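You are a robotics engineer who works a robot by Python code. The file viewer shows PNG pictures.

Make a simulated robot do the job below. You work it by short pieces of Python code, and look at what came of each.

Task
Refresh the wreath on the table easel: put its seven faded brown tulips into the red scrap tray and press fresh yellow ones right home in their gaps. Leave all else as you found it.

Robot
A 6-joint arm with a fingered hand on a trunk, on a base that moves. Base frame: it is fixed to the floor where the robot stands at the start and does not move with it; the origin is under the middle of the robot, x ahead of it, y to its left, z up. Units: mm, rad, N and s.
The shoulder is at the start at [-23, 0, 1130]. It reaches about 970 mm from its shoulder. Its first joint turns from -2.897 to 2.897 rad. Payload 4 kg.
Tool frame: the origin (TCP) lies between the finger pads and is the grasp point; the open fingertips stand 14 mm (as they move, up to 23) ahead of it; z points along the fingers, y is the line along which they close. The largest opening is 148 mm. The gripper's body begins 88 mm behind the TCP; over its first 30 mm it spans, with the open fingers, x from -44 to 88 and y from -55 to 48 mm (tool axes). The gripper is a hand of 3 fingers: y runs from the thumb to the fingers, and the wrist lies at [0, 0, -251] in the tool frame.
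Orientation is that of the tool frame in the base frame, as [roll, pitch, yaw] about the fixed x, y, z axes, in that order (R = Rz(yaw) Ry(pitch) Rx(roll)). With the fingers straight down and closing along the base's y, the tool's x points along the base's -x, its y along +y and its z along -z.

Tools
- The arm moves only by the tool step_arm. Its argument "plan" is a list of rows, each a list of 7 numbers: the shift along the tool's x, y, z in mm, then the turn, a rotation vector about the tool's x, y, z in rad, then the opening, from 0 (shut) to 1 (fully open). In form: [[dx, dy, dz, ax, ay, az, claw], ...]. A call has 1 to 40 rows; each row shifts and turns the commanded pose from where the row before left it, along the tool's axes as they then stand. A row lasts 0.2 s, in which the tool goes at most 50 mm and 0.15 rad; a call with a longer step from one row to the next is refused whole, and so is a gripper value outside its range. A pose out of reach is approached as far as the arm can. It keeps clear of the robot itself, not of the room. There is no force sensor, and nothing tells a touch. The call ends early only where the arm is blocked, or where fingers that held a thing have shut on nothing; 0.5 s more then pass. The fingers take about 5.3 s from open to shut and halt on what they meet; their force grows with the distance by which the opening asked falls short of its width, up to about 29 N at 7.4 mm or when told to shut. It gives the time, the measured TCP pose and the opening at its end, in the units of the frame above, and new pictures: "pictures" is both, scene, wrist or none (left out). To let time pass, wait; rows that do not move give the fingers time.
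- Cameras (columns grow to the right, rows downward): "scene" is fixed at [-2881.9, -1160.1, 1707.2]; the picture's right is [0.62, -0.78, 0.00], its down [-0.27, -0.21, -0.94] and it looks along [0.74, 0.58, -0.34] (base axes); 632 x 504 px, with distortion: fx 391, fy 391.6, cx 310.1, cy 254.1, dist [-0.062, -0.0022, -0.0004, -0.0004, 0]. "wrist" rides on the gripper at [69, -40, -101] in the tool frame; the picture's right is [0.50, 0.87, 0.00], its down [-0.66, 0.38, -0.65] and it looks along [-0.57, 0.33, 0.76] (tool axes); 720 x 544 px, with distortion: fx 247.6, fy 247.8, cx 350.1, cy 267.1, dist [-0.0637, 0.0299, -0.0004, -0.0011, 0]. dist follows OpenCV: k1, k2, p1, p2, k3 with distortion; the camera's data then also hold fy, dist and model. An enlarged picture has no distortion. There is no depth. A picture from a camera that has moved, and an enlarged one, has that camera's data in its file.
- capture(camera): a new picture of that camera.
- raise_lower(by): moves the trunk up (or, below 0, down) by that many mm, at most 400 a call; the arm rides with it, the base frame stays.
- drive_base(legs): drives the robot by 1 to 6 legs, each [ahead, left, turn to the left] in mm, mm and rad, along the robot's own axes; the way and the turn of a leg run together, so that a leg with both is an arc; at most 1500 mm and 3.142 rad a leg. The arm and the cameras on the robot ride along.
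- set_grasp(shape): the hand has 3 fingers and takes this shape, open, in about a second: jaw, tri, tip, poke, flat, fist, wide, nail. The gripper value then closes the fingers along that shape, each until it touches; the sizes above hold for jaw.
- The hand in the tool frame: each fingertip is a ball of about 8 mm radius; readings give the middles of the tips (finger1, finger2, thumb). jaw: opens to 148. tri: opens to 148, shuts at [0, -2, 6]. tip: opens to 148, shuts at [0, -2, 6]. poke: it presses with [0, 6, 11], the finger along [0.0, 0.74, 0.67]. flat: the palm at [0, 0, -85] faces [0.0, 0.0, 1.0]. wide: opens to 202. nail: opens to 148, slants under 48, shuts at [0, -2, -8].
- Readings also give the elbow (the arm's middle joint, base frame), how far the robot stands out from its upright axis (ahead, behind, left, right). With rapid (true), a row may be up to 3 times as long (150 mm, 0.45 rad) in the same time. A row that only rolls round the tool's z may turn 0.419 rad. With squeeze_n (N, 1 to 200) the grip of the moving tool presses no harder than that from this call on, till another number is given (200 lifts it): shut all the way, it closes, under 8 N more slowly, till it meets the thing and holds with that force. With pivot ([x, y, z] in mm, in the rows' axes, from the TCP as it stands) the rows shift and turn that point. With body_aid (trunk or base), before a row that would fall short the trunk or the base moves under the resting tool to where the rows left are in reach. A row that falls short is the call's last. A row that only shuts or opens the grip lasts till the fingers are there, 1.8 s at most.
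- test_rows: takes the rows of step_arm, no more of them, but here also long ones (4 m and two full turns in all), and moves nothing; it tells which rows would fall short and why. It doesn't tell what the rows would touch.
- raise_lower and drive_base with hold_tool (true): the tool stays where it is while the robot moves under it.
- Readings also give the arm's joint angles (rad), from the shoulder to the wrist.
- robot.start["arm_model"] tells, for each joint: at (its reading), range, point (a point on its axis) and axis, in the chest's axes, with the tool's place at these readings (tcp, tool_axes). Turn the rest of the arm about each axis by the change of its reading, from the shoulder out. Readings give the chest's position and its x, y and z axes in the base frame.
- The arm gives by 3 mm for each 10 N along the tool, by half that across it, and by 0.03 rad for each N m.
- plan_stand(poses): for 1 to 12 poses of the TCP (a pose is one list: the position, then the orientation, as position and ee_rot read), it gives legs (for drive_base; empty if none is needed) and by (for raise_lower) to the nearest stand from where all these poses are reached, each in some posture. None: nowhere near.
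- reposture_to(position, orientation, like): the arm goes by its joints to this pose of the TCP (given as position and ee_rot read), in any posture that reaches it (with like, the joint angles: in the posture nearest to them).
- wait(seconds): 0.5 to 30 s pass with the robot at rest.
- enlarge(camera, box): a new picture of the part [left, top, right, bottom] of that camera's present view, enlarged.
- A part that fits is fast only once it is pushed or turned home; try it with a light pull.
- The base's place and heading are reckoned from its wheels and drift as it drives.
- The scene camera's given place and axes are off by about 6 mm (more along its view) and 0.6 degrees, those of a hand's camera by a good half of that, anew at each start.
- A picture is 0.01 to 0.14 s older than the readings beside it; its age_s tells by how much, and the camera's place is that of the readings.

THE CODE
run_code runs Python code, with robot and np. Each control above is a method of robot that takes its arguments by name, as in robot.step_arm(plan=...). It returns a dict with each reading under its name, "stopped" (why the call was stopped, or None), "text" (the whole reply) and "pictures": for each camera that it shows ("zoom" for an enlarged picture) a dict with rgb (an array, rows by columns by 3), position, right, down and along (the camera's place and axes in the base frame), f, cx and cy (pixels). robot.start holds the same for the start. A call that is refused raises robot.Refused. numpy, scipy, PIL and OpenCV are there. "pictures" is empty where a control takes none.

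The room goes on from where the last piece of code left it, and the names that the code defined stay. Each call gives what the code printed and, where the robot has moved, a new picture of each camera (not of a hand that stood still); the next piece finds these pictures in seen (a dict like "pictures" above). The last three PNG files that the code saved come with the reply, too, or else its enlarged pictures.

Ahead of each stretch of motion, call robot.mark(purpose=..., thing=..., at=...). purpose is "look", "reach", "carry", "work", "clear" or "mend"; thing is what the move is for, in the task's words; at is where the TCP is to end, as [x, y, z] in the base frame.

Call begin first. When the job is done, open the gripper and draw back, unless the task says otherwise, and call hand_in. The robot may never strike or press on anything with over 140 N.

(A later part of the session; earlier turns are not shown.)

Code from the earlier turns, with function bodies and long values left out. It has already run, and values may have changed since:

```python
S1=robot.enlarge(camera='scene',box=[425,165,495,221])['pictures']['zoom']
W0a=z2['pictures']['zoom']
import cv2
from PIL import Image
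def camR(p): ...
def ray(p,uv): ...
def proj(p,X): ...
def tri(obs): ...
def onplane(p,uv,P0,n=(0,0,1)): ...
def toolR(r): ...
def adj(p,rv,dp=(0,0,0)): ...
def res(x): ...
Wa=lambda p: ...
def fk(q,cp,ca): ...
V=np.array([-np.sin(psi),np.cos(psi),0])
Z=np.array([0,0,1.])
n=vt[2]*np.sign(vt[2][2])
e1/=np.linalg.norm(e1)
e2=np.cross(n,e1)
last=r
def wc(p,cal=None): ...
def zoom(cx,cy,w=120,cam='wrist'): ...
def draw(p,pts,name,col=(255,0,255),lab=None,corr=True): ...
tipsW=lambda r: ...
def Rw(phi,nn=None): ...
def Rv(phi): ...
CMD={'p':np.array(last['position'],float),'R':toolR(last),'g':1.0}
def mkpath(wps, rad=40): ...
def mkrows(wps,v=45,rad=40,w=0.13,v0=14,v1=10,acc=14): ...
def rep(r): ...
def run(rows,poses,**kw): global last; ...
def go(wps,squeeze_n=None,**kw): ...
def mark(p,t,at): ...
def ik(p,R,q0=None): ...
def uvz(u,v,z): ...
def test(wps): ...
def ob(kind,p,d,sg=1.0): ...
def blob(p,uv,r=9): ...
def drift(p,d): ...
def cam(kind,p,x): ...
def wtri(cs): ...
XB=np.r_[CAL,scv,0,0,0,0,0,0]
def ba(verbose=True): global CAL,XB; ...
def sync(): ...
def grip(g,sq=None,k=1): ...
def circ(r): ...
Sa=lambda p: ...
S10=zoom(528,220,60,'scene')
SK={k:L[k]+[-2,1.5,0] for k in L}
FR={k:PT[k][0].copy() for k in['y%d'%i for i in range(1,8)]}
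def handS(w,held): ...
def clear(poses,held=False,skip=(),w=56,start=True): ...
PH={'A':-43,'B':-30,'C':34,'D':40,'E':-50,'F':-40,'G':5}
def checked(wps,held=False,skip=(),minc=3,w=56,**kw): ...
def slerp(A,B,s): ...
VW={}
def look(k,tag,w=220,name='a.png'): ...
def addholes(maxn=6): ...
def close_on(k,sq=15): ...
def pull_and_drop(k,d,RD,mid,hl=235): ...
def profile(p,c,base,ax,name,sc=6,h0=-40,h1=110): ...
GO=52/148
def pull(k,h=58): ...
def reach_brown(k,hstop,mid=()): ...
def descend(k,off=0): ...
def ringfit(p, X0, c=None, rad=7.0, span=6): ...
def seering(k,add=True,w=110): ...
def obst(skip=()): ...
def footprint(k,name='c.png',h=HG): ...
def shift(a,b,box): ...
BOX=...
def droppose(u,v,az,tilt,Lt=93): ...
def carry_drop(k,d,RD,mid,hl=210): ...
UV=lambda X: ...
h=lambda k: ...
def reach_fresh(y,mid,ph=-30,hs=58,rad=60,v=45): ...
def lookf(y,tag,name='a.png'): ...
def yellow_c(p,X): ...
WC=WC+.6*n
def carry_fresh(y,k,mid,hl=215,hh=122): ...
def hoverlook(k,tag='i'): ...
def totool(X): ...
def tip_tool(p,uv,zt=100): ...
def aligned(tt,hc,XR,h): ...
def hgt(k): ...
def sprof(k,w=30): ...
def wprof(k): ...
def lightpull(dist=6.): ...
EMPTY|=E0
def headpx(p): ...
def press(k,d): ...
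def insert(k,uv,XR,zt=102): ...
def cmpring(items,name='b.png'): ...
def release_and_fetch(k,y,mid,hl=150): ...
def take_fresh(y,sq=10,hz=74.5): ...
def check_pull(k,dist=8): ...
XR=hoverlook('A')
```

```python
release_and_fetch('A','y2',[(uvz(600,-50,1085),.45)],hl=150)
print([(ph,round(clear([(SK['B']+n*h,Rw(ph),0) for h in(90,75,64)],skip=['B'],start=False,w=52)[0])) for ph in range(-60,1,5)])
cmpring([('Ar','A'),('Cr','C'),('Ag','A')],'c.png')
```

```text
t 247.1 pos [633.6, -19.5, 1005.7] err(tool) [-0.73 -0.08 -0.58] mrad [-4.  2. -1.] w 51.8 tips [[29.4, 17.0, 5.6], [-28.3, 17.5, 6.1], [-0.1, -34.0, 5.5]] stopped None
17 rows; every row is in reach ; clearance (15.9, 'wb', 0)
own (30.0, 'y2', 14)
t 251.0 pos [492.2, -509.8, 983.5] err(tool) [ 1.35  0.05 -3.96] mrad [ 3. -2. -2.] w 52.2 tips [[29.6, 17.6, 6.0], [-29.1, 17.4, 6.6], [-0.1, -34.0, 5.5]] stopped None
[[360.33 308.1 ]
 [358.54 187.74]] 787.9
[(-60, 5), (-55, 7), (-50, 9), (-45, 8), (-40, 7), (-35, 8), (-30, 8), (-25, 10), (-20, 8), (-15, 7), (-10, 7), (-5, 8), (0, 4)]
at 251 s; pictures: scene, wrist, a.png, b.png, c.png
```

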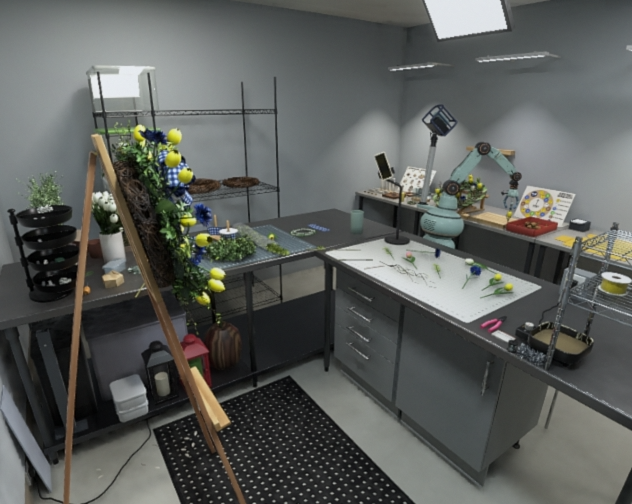

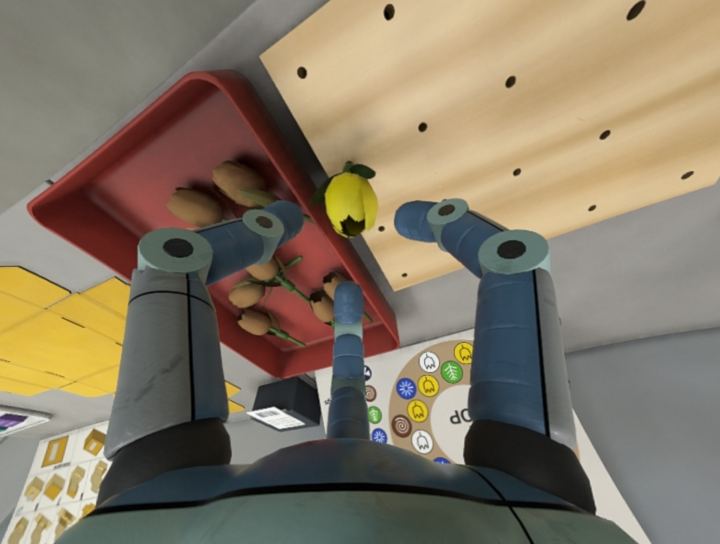

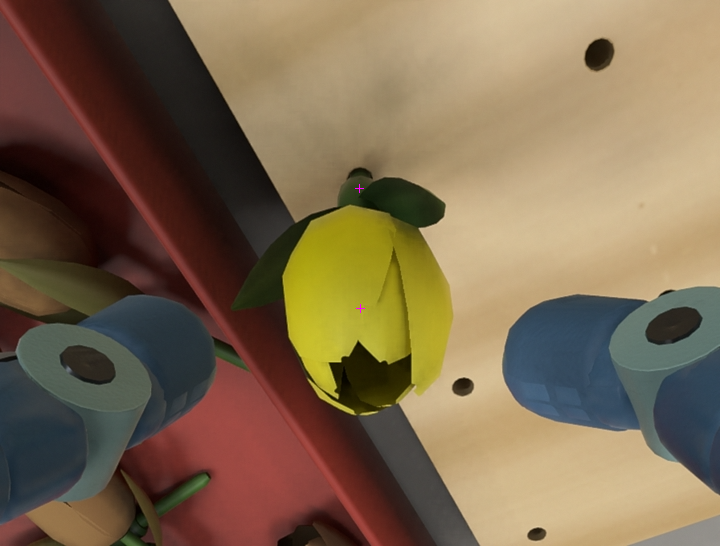

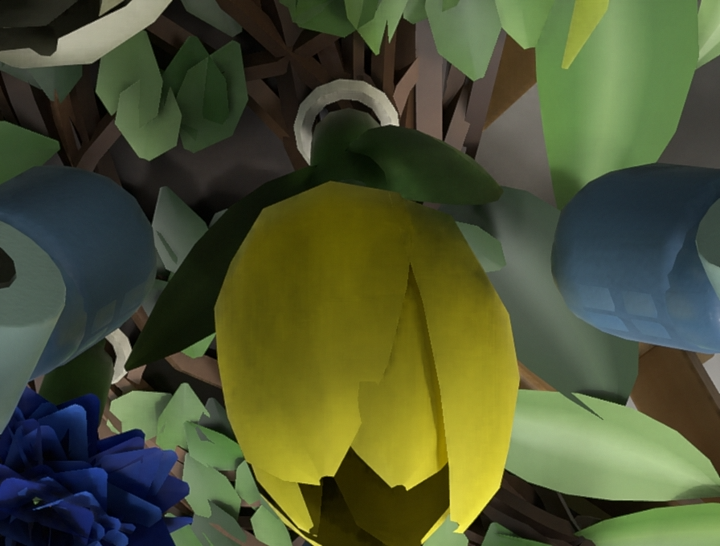

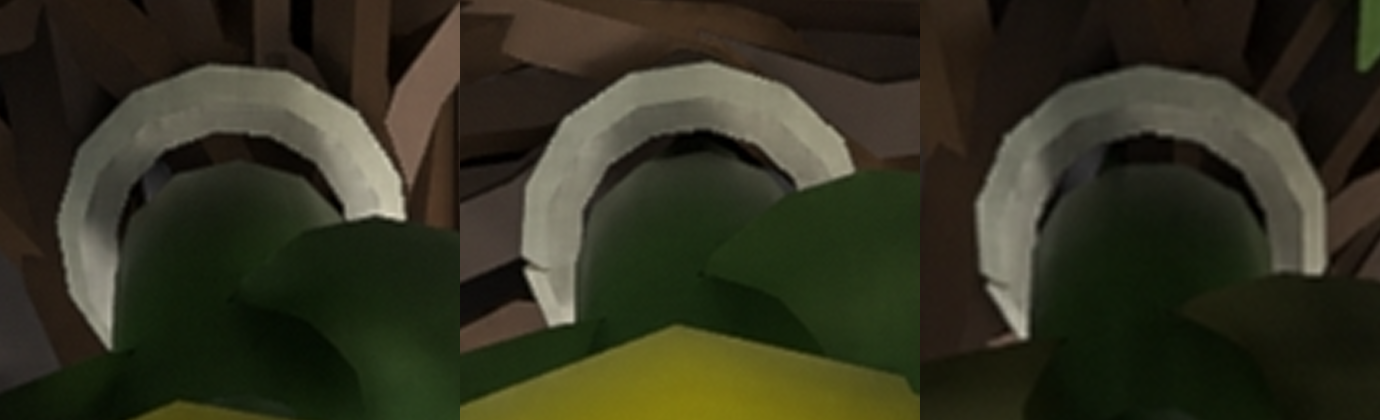

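```python
S21=robot.enlarge(camera='scene',box=[425,165,495,221])['pictures']['zoom']
VW['tray']=zoom(220,225,420)
PH['B']=-30
take_fresh('y2')
carry_fresh('y2','B',[(FR['y2']+Z*160+V*35,.15),(uvz(635,20,1182),.75)],hl=222)
Image.fromarray(np.hstack([S1['rgb'],S21['rgb']])).save('c.png')
XR=hoverlook('B')
```

```text
head [365.73 309.05] (np.int64(170), np.int64(211)) [ 3.1   0.51 68.5 ]
4 rows; every row is in reach ; clearance (317.0, 't1', 0)
t 252.1 pos [491.8, -509.0, 929.7] err(tool) [-0.46  0.38  0.35] mrad [ 3. -2. -2.] w 52.2 tips [[29.6, 17.6, 6.0], [-29.1, 17.4, 6.6], [-0.1, -34.0, 5.5]] stopped None
t 253.7 pos [491.8, -509.1, 930.0] err(tool) [-0.56  0.36  0.05] mrad [ 3. -2. -2.] w 30.7 tips [[22.6, 13.1, 5.6], [-19.4, 9.7, 6.3], [-0.5, -20.4, 5.6]] stopped None
(array([2.33, 2.36, 5.83]), np.float64(22.93720533631712), array([ 493.48, -506.26,  924.16]))
22 rows; every row is in reach ; clearance (16.6, 't1', 16)
t 258.5 pos [650.0, -79.9, 1072.0] err(tool) [-0.56 -0.77  1.49] mrad [0. 2. 2.] w 30.8 tips [[22.6, 13.1, 5.6], [-17.8, 10.3, 5.7], [-0.5, -20.4, 5.6]] stopped None
ring [0.37 1.87] [354.39 212.18] 0.72 (array([3.08, 1.84, 5.63]), np.float64(22.530327147969963))
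nominal tip px [350.84 260.8 ]
at 259 s; pictures: scene, wrist, c.png, a.png, b.png
```

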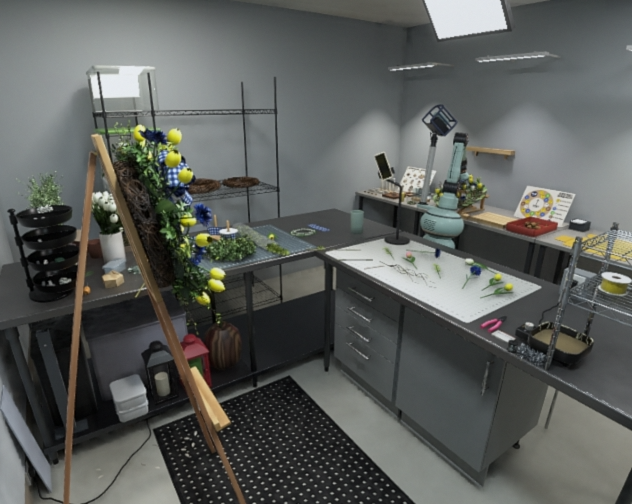

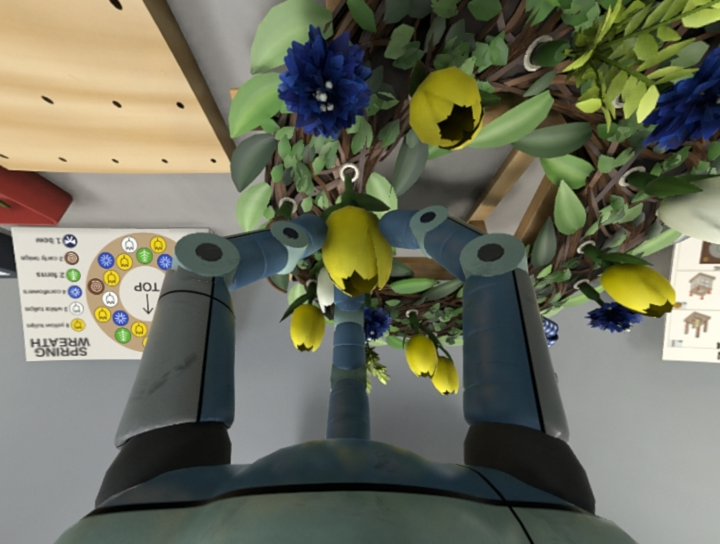

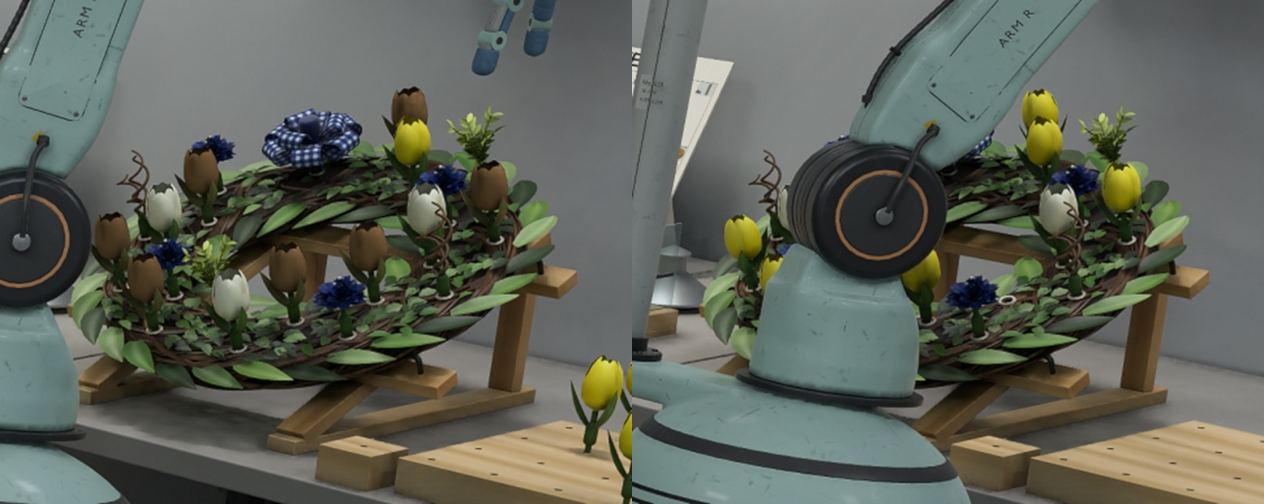

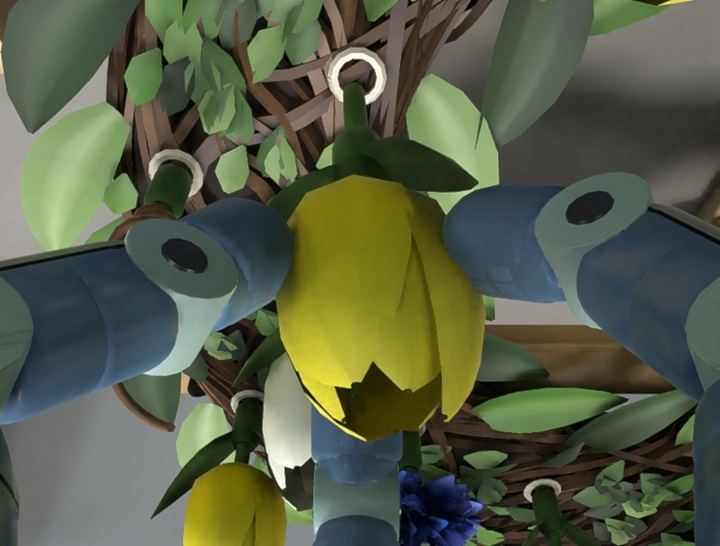

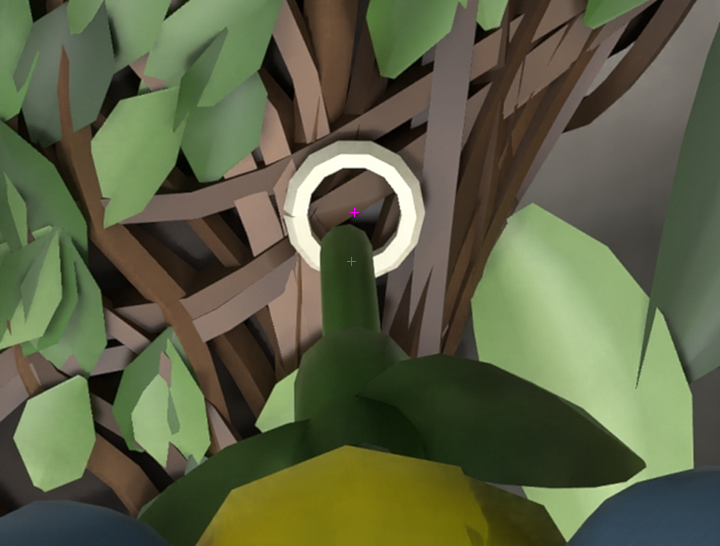

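```python
tt=tip_tool(VW['Bi2'],(346,245),101.5);p,R=aligned(tt,circ(last)[0],XR,0);c=clear([(p-h*n,R,0) for h in(0,20,38)],skip=['B'],start=False,w=52);print(c)
assert c[0]>3
insert('B',(346,245),XR,101.5);cmpring([('Bl2','B'),('Gl2','G'),('Bg','B')])
```

```text
(3.6, 'wr', 2)
tip [  0.68  -1.04 101.5 ] head [3.08 1.84 5.63] ring [ -1.55   1.38 120.51] headpx [376.41 310.52]
clear (5.6, 'wr', 0)
t 260.1 pos [665.9, -89.2, 1040.1] err(tool) [-0.43 -1.12 -1.66] mrad [-0. -8. -2.] w 30.9 tips [[22.6, 13.1, 5.6], [-17.8, 10.3, 5.7], [-0.5, -20.4, 5.6]] stopped None
(84.1, 82.4)
headpx [376.08 311.6 ]
t 262.0 pos [674.7, -90.6, 1023.8] err(tool) [-0.88  0.91 -7.33] mrad [ -2. -11.  -0.] w 31.3 tips [[21.1, 13.7, 5.3], [-18.4, 9.9, 5.2], [0.5, -19.3, 4.6]] stopped None
(65.6, 58.2)
ring [ 0.13 -0.37] [362.81 369.16] 0.5 (array([2.24, 2.54, 5.03]), np.float64(21.912420400965836))
nominal tip px [350.59 288.93]
headpx [377.36 318.19]
at 262 s; pictures: scene, wrist, c.png, a.png, b.png
```

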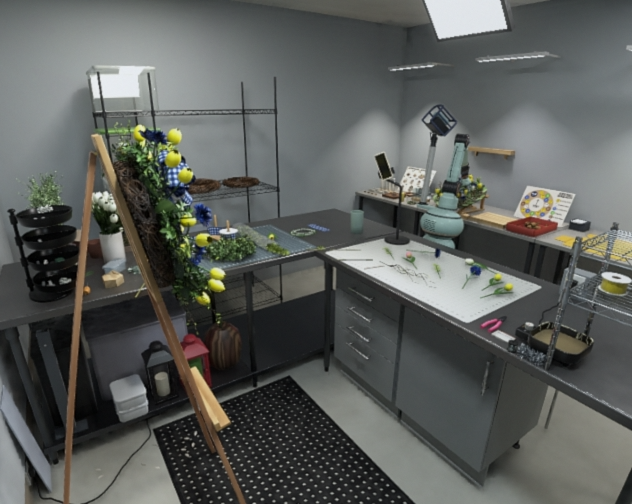

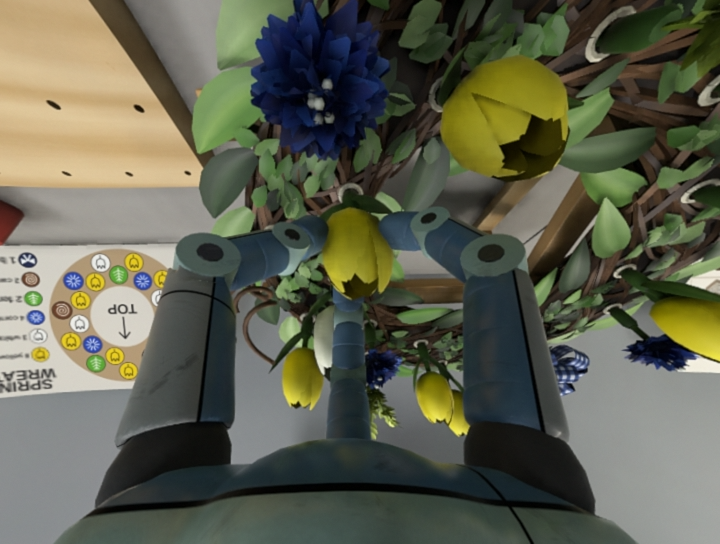

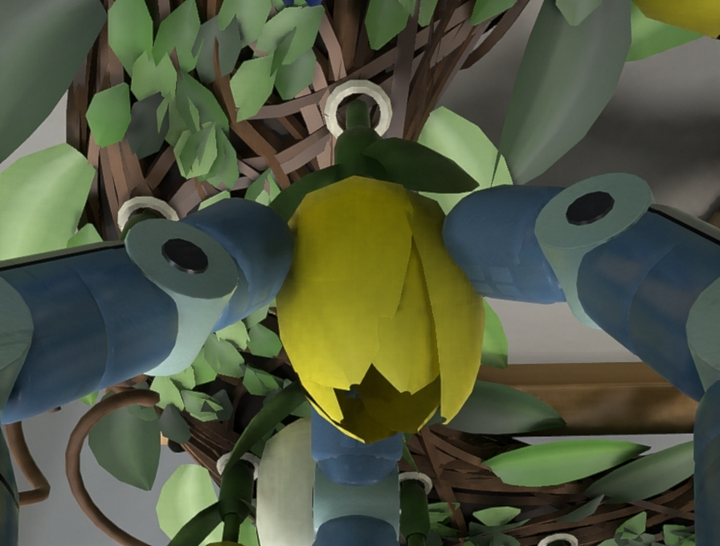

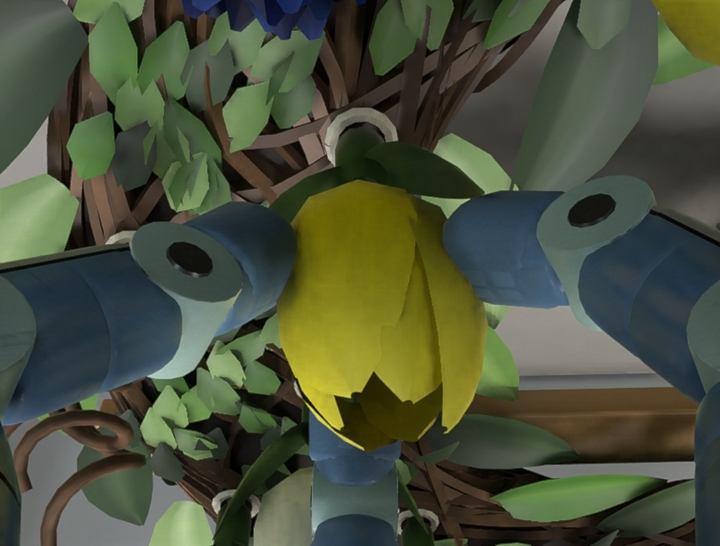

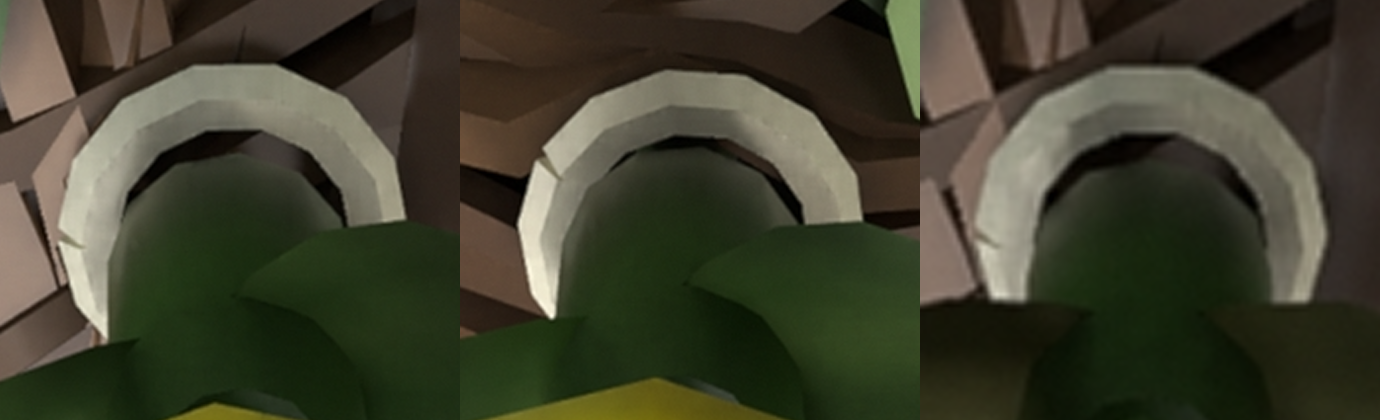

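```python
a=sprof('B');check_pull('B')
im=np.hstack([a,sprof('B'),profile(S1,Sa(S1),SK['B'],n,None,sc=5,h0=-20)]);Image.fromarray(im).save('c.png');draw(VW['Bm'],[],'a.png');cmpring([('Bl2','B'),('Bm2','B'),('Bg','B')])
```

```text
t 262.7 pos [674.9, -90.5, 1023.5] err(tool) [-0.9   0.87 -1.59] mrad [ 3. -8.  0.] w 30.9 tips [[21.1, 13.7, 5.3], [-18.4, 9.9, 5.2], [0.5, -19.3, 4.6]] stopped None
t 264.3 pos [672.5, -91.3, 1028.1] err(tool) [-1.71 -0.49  1.33] mrad [ 5. -8. -0.] w 30.6 tips [[22.8, 14.3, 6.2], [-19.0, 10.0, 5.9], [0.2, -20.4, 4.8]] stopped None
before 65.6 after (70.3, 71.6)
ring [1.62 0.  ] [366.3  343.68] 0.48 (array([2.89, 2.56, 5.63]), np.float64(23.11656120525728))
nominal tip px [353.81 275.39]
headpx [375.85 296.18]
at 264 s; pictures: scene, wrist, c.png, a.png, b.png
```

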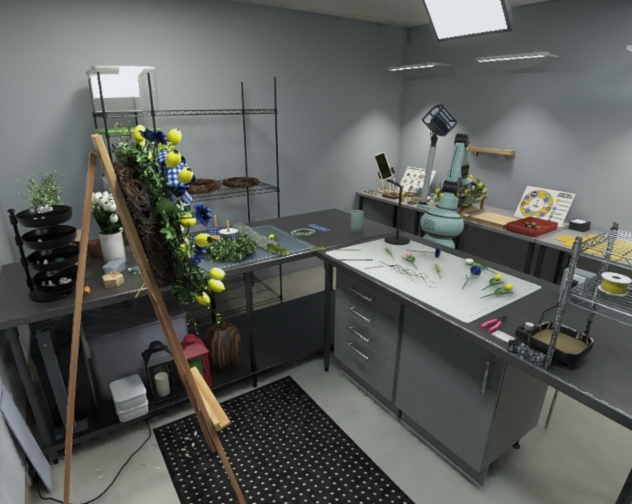

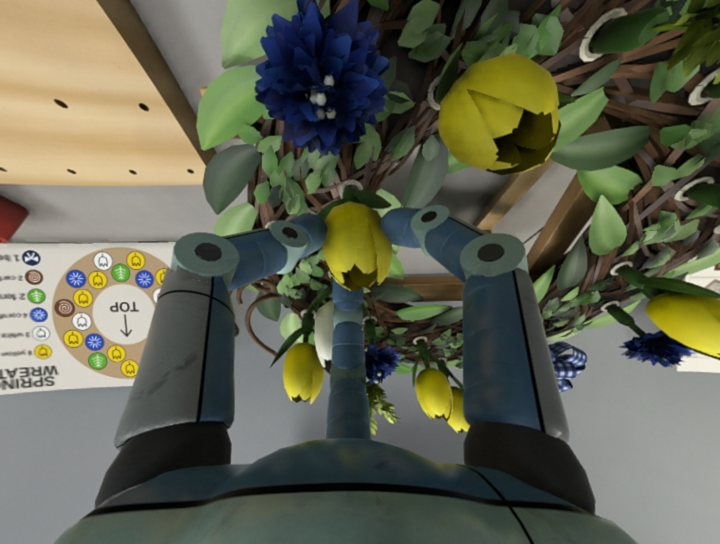

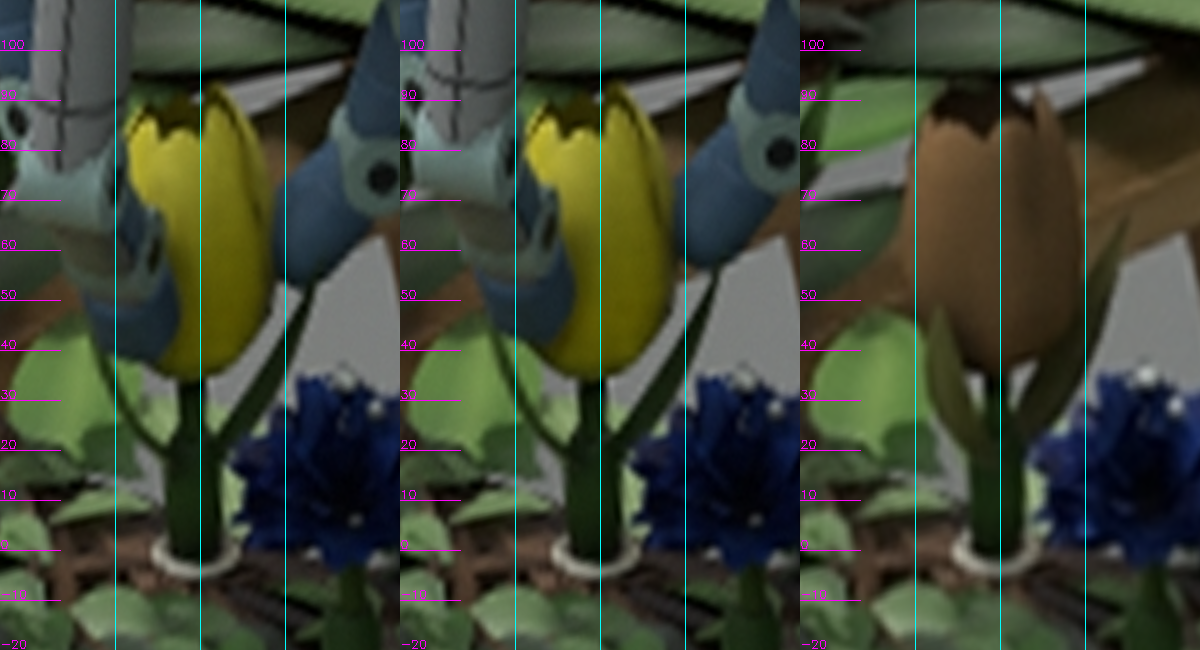

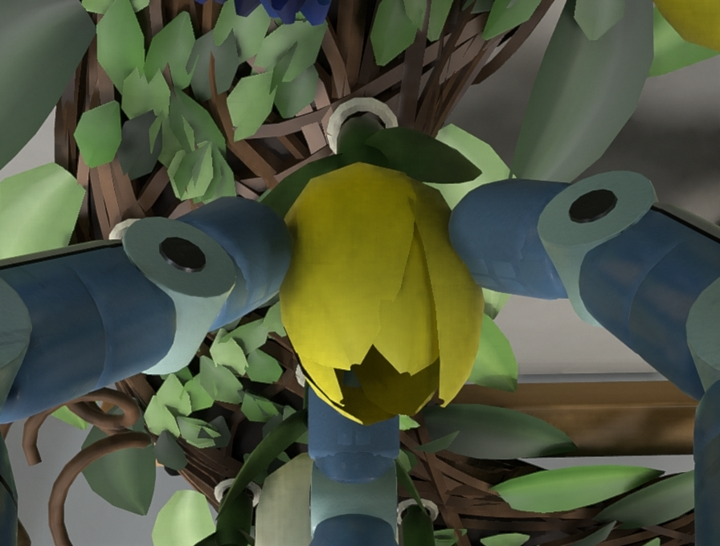

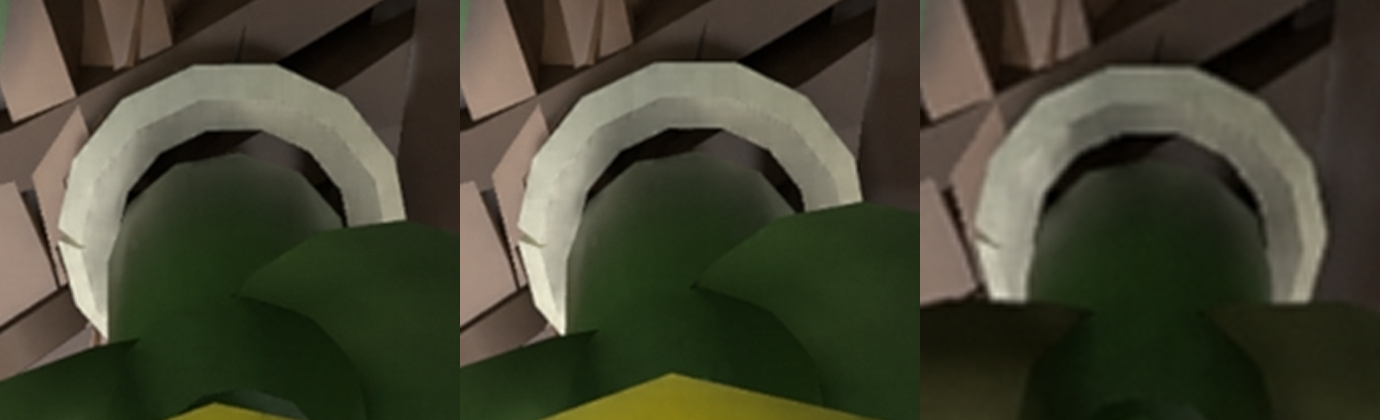

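```python
c=circ(last)[0];off=toolR(last)@np.r_[c[:2],0]
endp=uvz(560,70,1230);Re=Rv(5)
mark('clear','fresh yellow tulip',endp)
grip(GO);EMPTY.discard('B');sync()
p0=CMD['p'].copy();R0=CMD['R']
wps=[(p0+off*.7+8*n,R0,GO),(p0+off+45*n,R0,GO),(SK['B']+165*n,slerp(R0,Re,.05),GO),(endp,Re,1.0)]
rows,poses=checked(wps,skip=['B'],rad=[4,0,35],v=[12,24,30,22],w=52,v0=8,v1=6)
run(rows+[[0,0,0,0,0,0,1.0]],poses)
Wf=robot.capture(camera='wrist')['pictures']['wrist']
VW['end']=zoom(*proj(wc(Wf),WC+30*n),330);draw(VW['end'],[],'a.png')
ims=[wprof(k) for k in['A','B','C','D','E','F','G','yel']]
Image.fromarray(np.vstack([np.hstack(ims[:4]),np.hstack(ims[4:])])).save('b.png')
S22=robot.enlarge(camera='scene',box=[420,150,580,260])['pictures']['zoom']
Image.fromarray(np.hstack([S22['rgb'],VW['tray']['rgb'][:504]])).save('c.png');draw(VW['end'],[],'a.png');Image.open('b.png').save('b.png')
```

```text
t 265.4 pos [671.4, -91.8, 1028.8] err(tool) [-1.64 -1.43  0.29] mrad [ 2. -3.  1.] w 50.9 tips [[29.6, 17.5, 5.8], [-29.0, 16.6, 5.7], [-0.2, -32.6, 6.6]] stopped None
16 rows; every row is in reach ; clearance (6.4, 'wr', 0)
t 269.0 pos [554.0, -99.2, 1231.4] err(tool) [ 1.6   1.54 -1.41] mrad [ 5. -4. -3.] w 148.1 tips [[71.4, 41.1, 6.3], [-71.5, 41.1, 5.9], [-0.7, -82.3, 5.9]] stopped None
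at 269 s; pictures: scene, wrist, c.png, a.png, b.png
```

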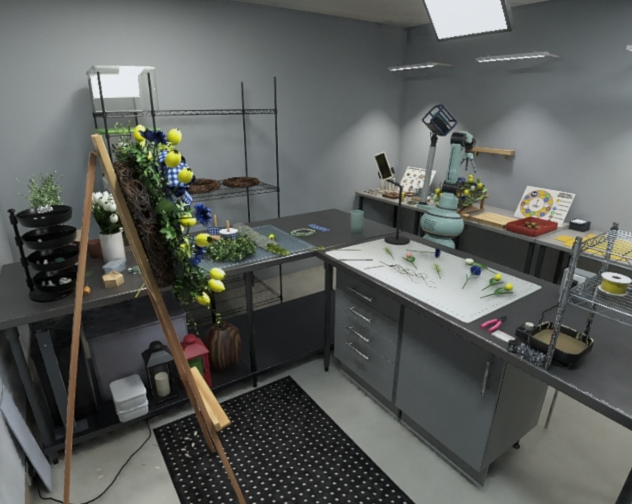

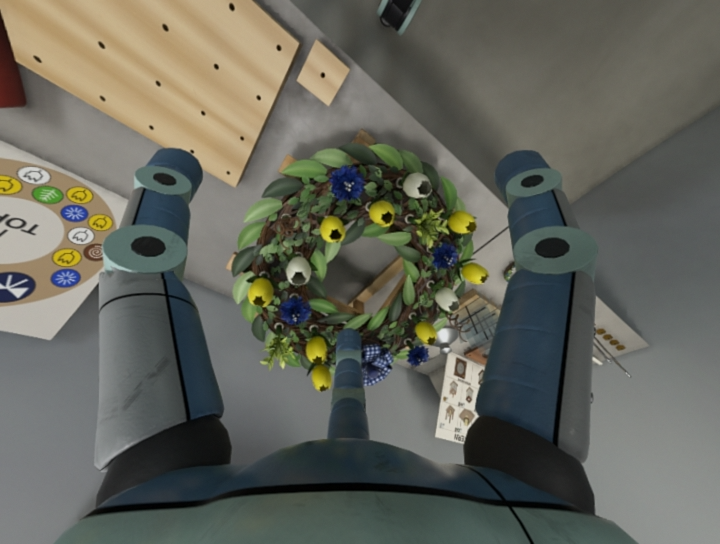

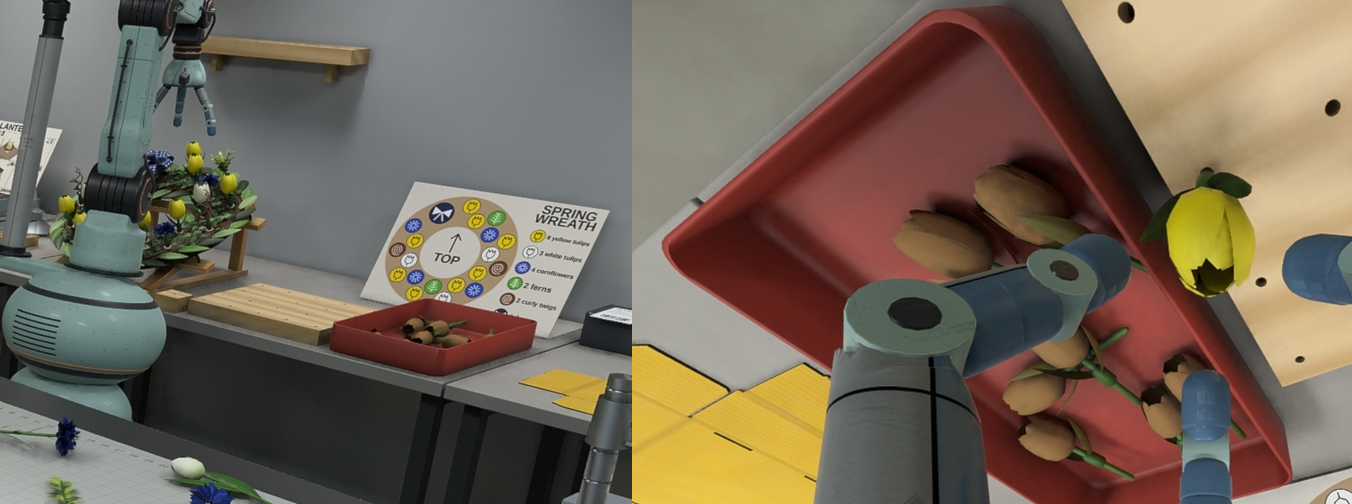

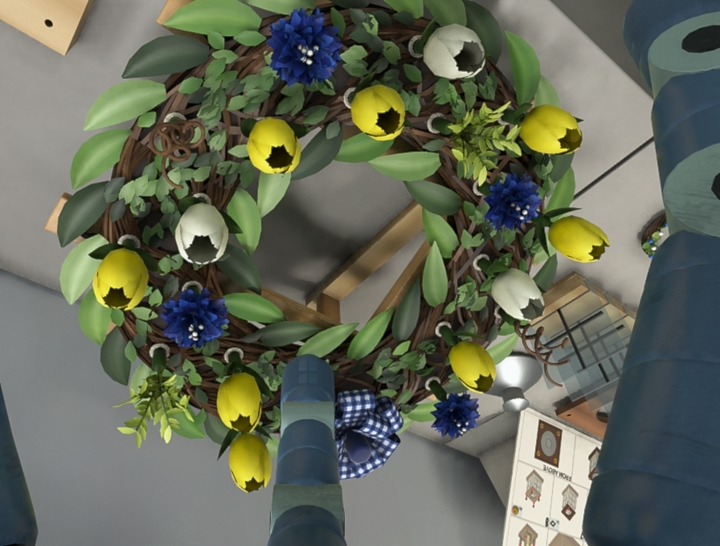

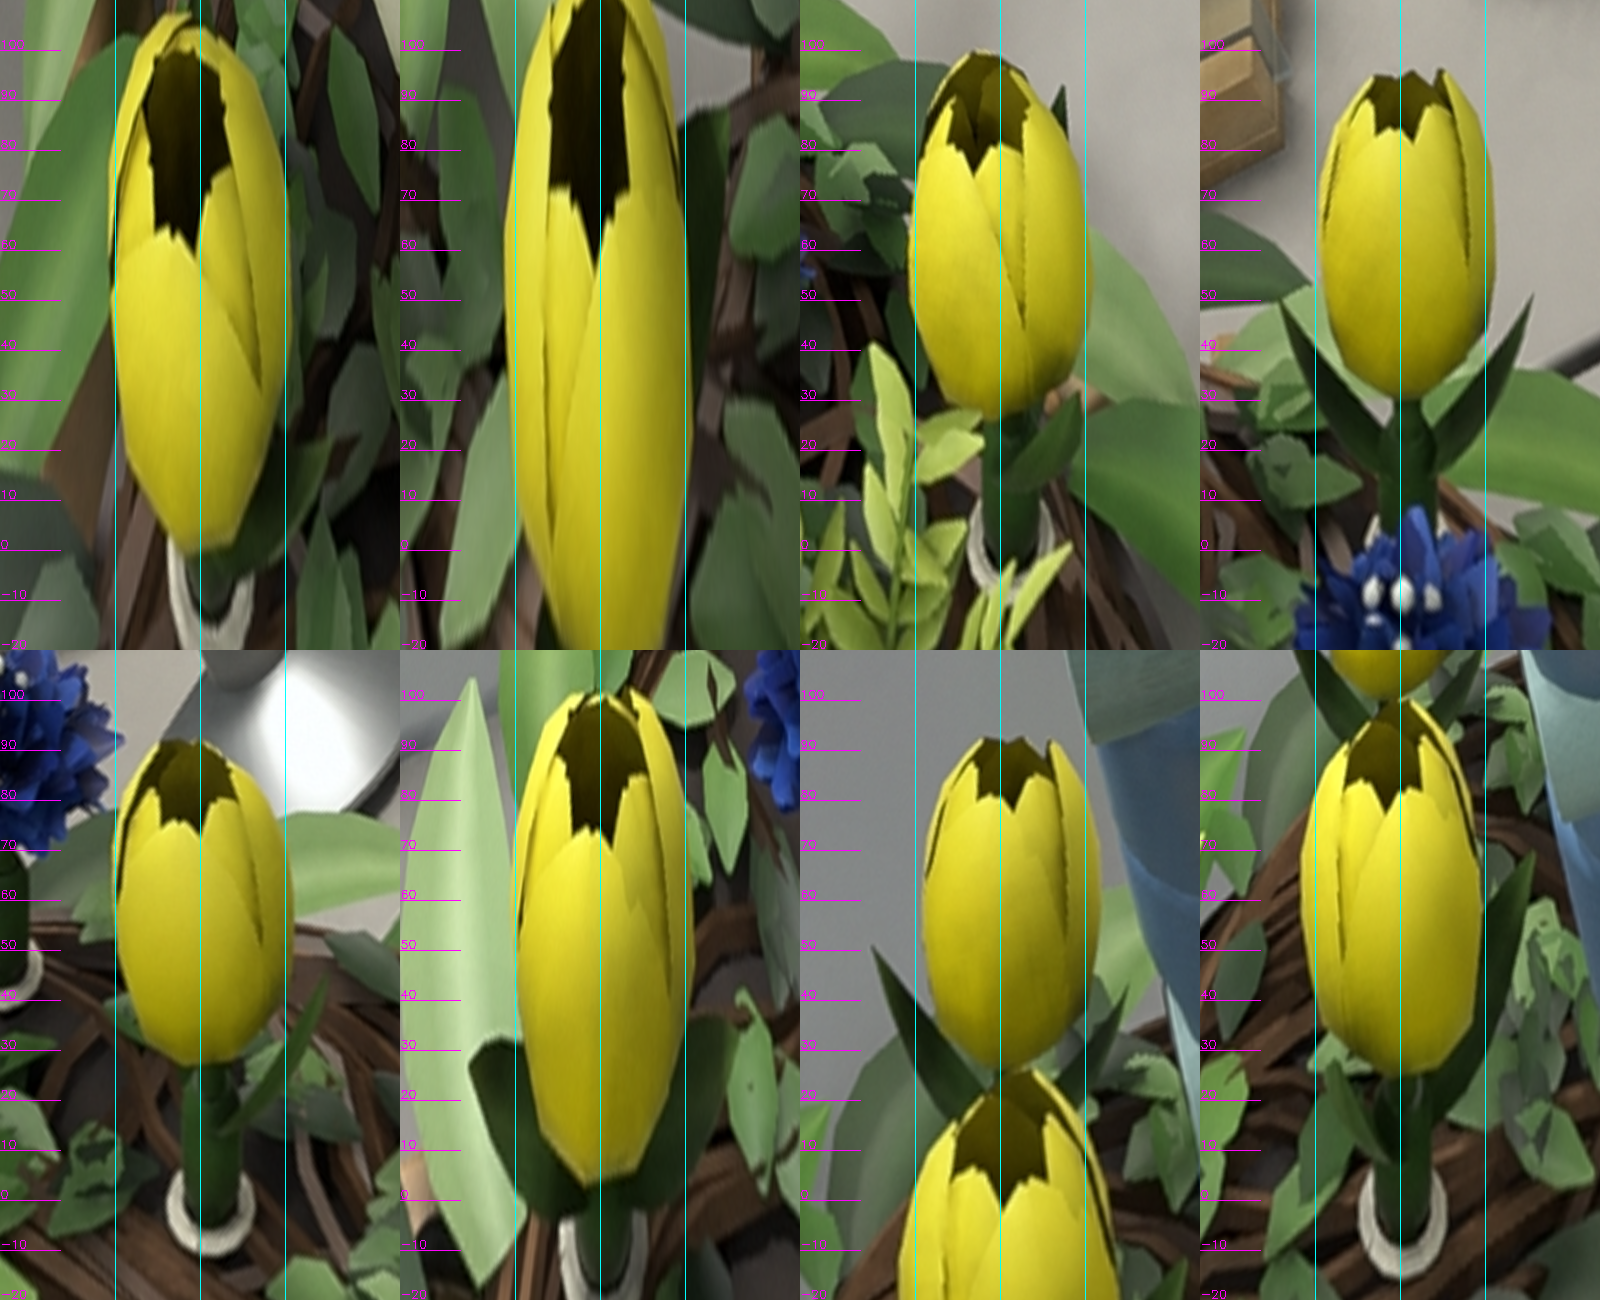

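```python
def rect(p,c,X0,r=55,sc=4):
    yy,xx=np.mgrid[r:-r:-1/sc,-r:r:1/sc]
    uv=proj(c,(X0+xx[...,None]*e1+yy[...,None]*e2).reshape(-1,3)).reshape(*xx.shape,2).astype(np.float32)
    return cv2.remap(np.ascontiguousarray(p['rgb']),uv[...,0],uv[...,1],cv2.INTER_CUBIC)
X0=SK['f1']+85*n;zf=zoom(*proj(wc(Wf),X0),110)
Image.fromarray(np.hstack([rect(W0a,cam('w0',W0a,XB),X0),rect(VW['Cf'],wc(VW['Cf']),X0),rect(zf,wc(zf),X0)])).save('a.png')
S23=robot.enlarge(camera='scene',box=[425,165,495,221])['pictures']['zoom']
for k in('easel back','easel foot','right','bottom','fern'): print(k,shift(S1,S23,BOX[k]))
print('cube',shift(S1,S23,(315,430,410,490)))
S24=zoom(528,220,60,'scene');print('tray',shift(S10,S24,(330,360,450,430)))
Image.open('a.png').save('a.png')
```

```text
easel back (array([-0.04,  0.04]), 0.98)
easel foot (array([-0.02,  0.02]), 1.0)
right (array([ 0.01, -0.02]), 1.0)
bottom (array([0.02, 0.01]), 1.0)
fern (array([-0.21,  0.19]), 0.95)
cube (array([ 0.39, -0.1 ]), 0.95)
tray (array([-0.01, -0.05]), 1.0)
at 269 s; pictures: a.png
```

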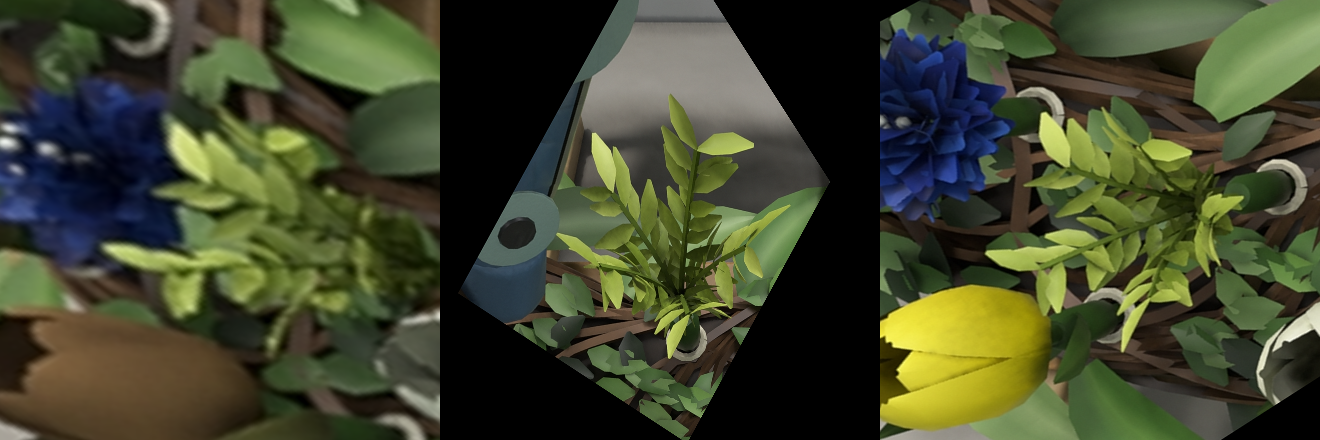

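Request:
hand_in()

```text
Handed in.
```

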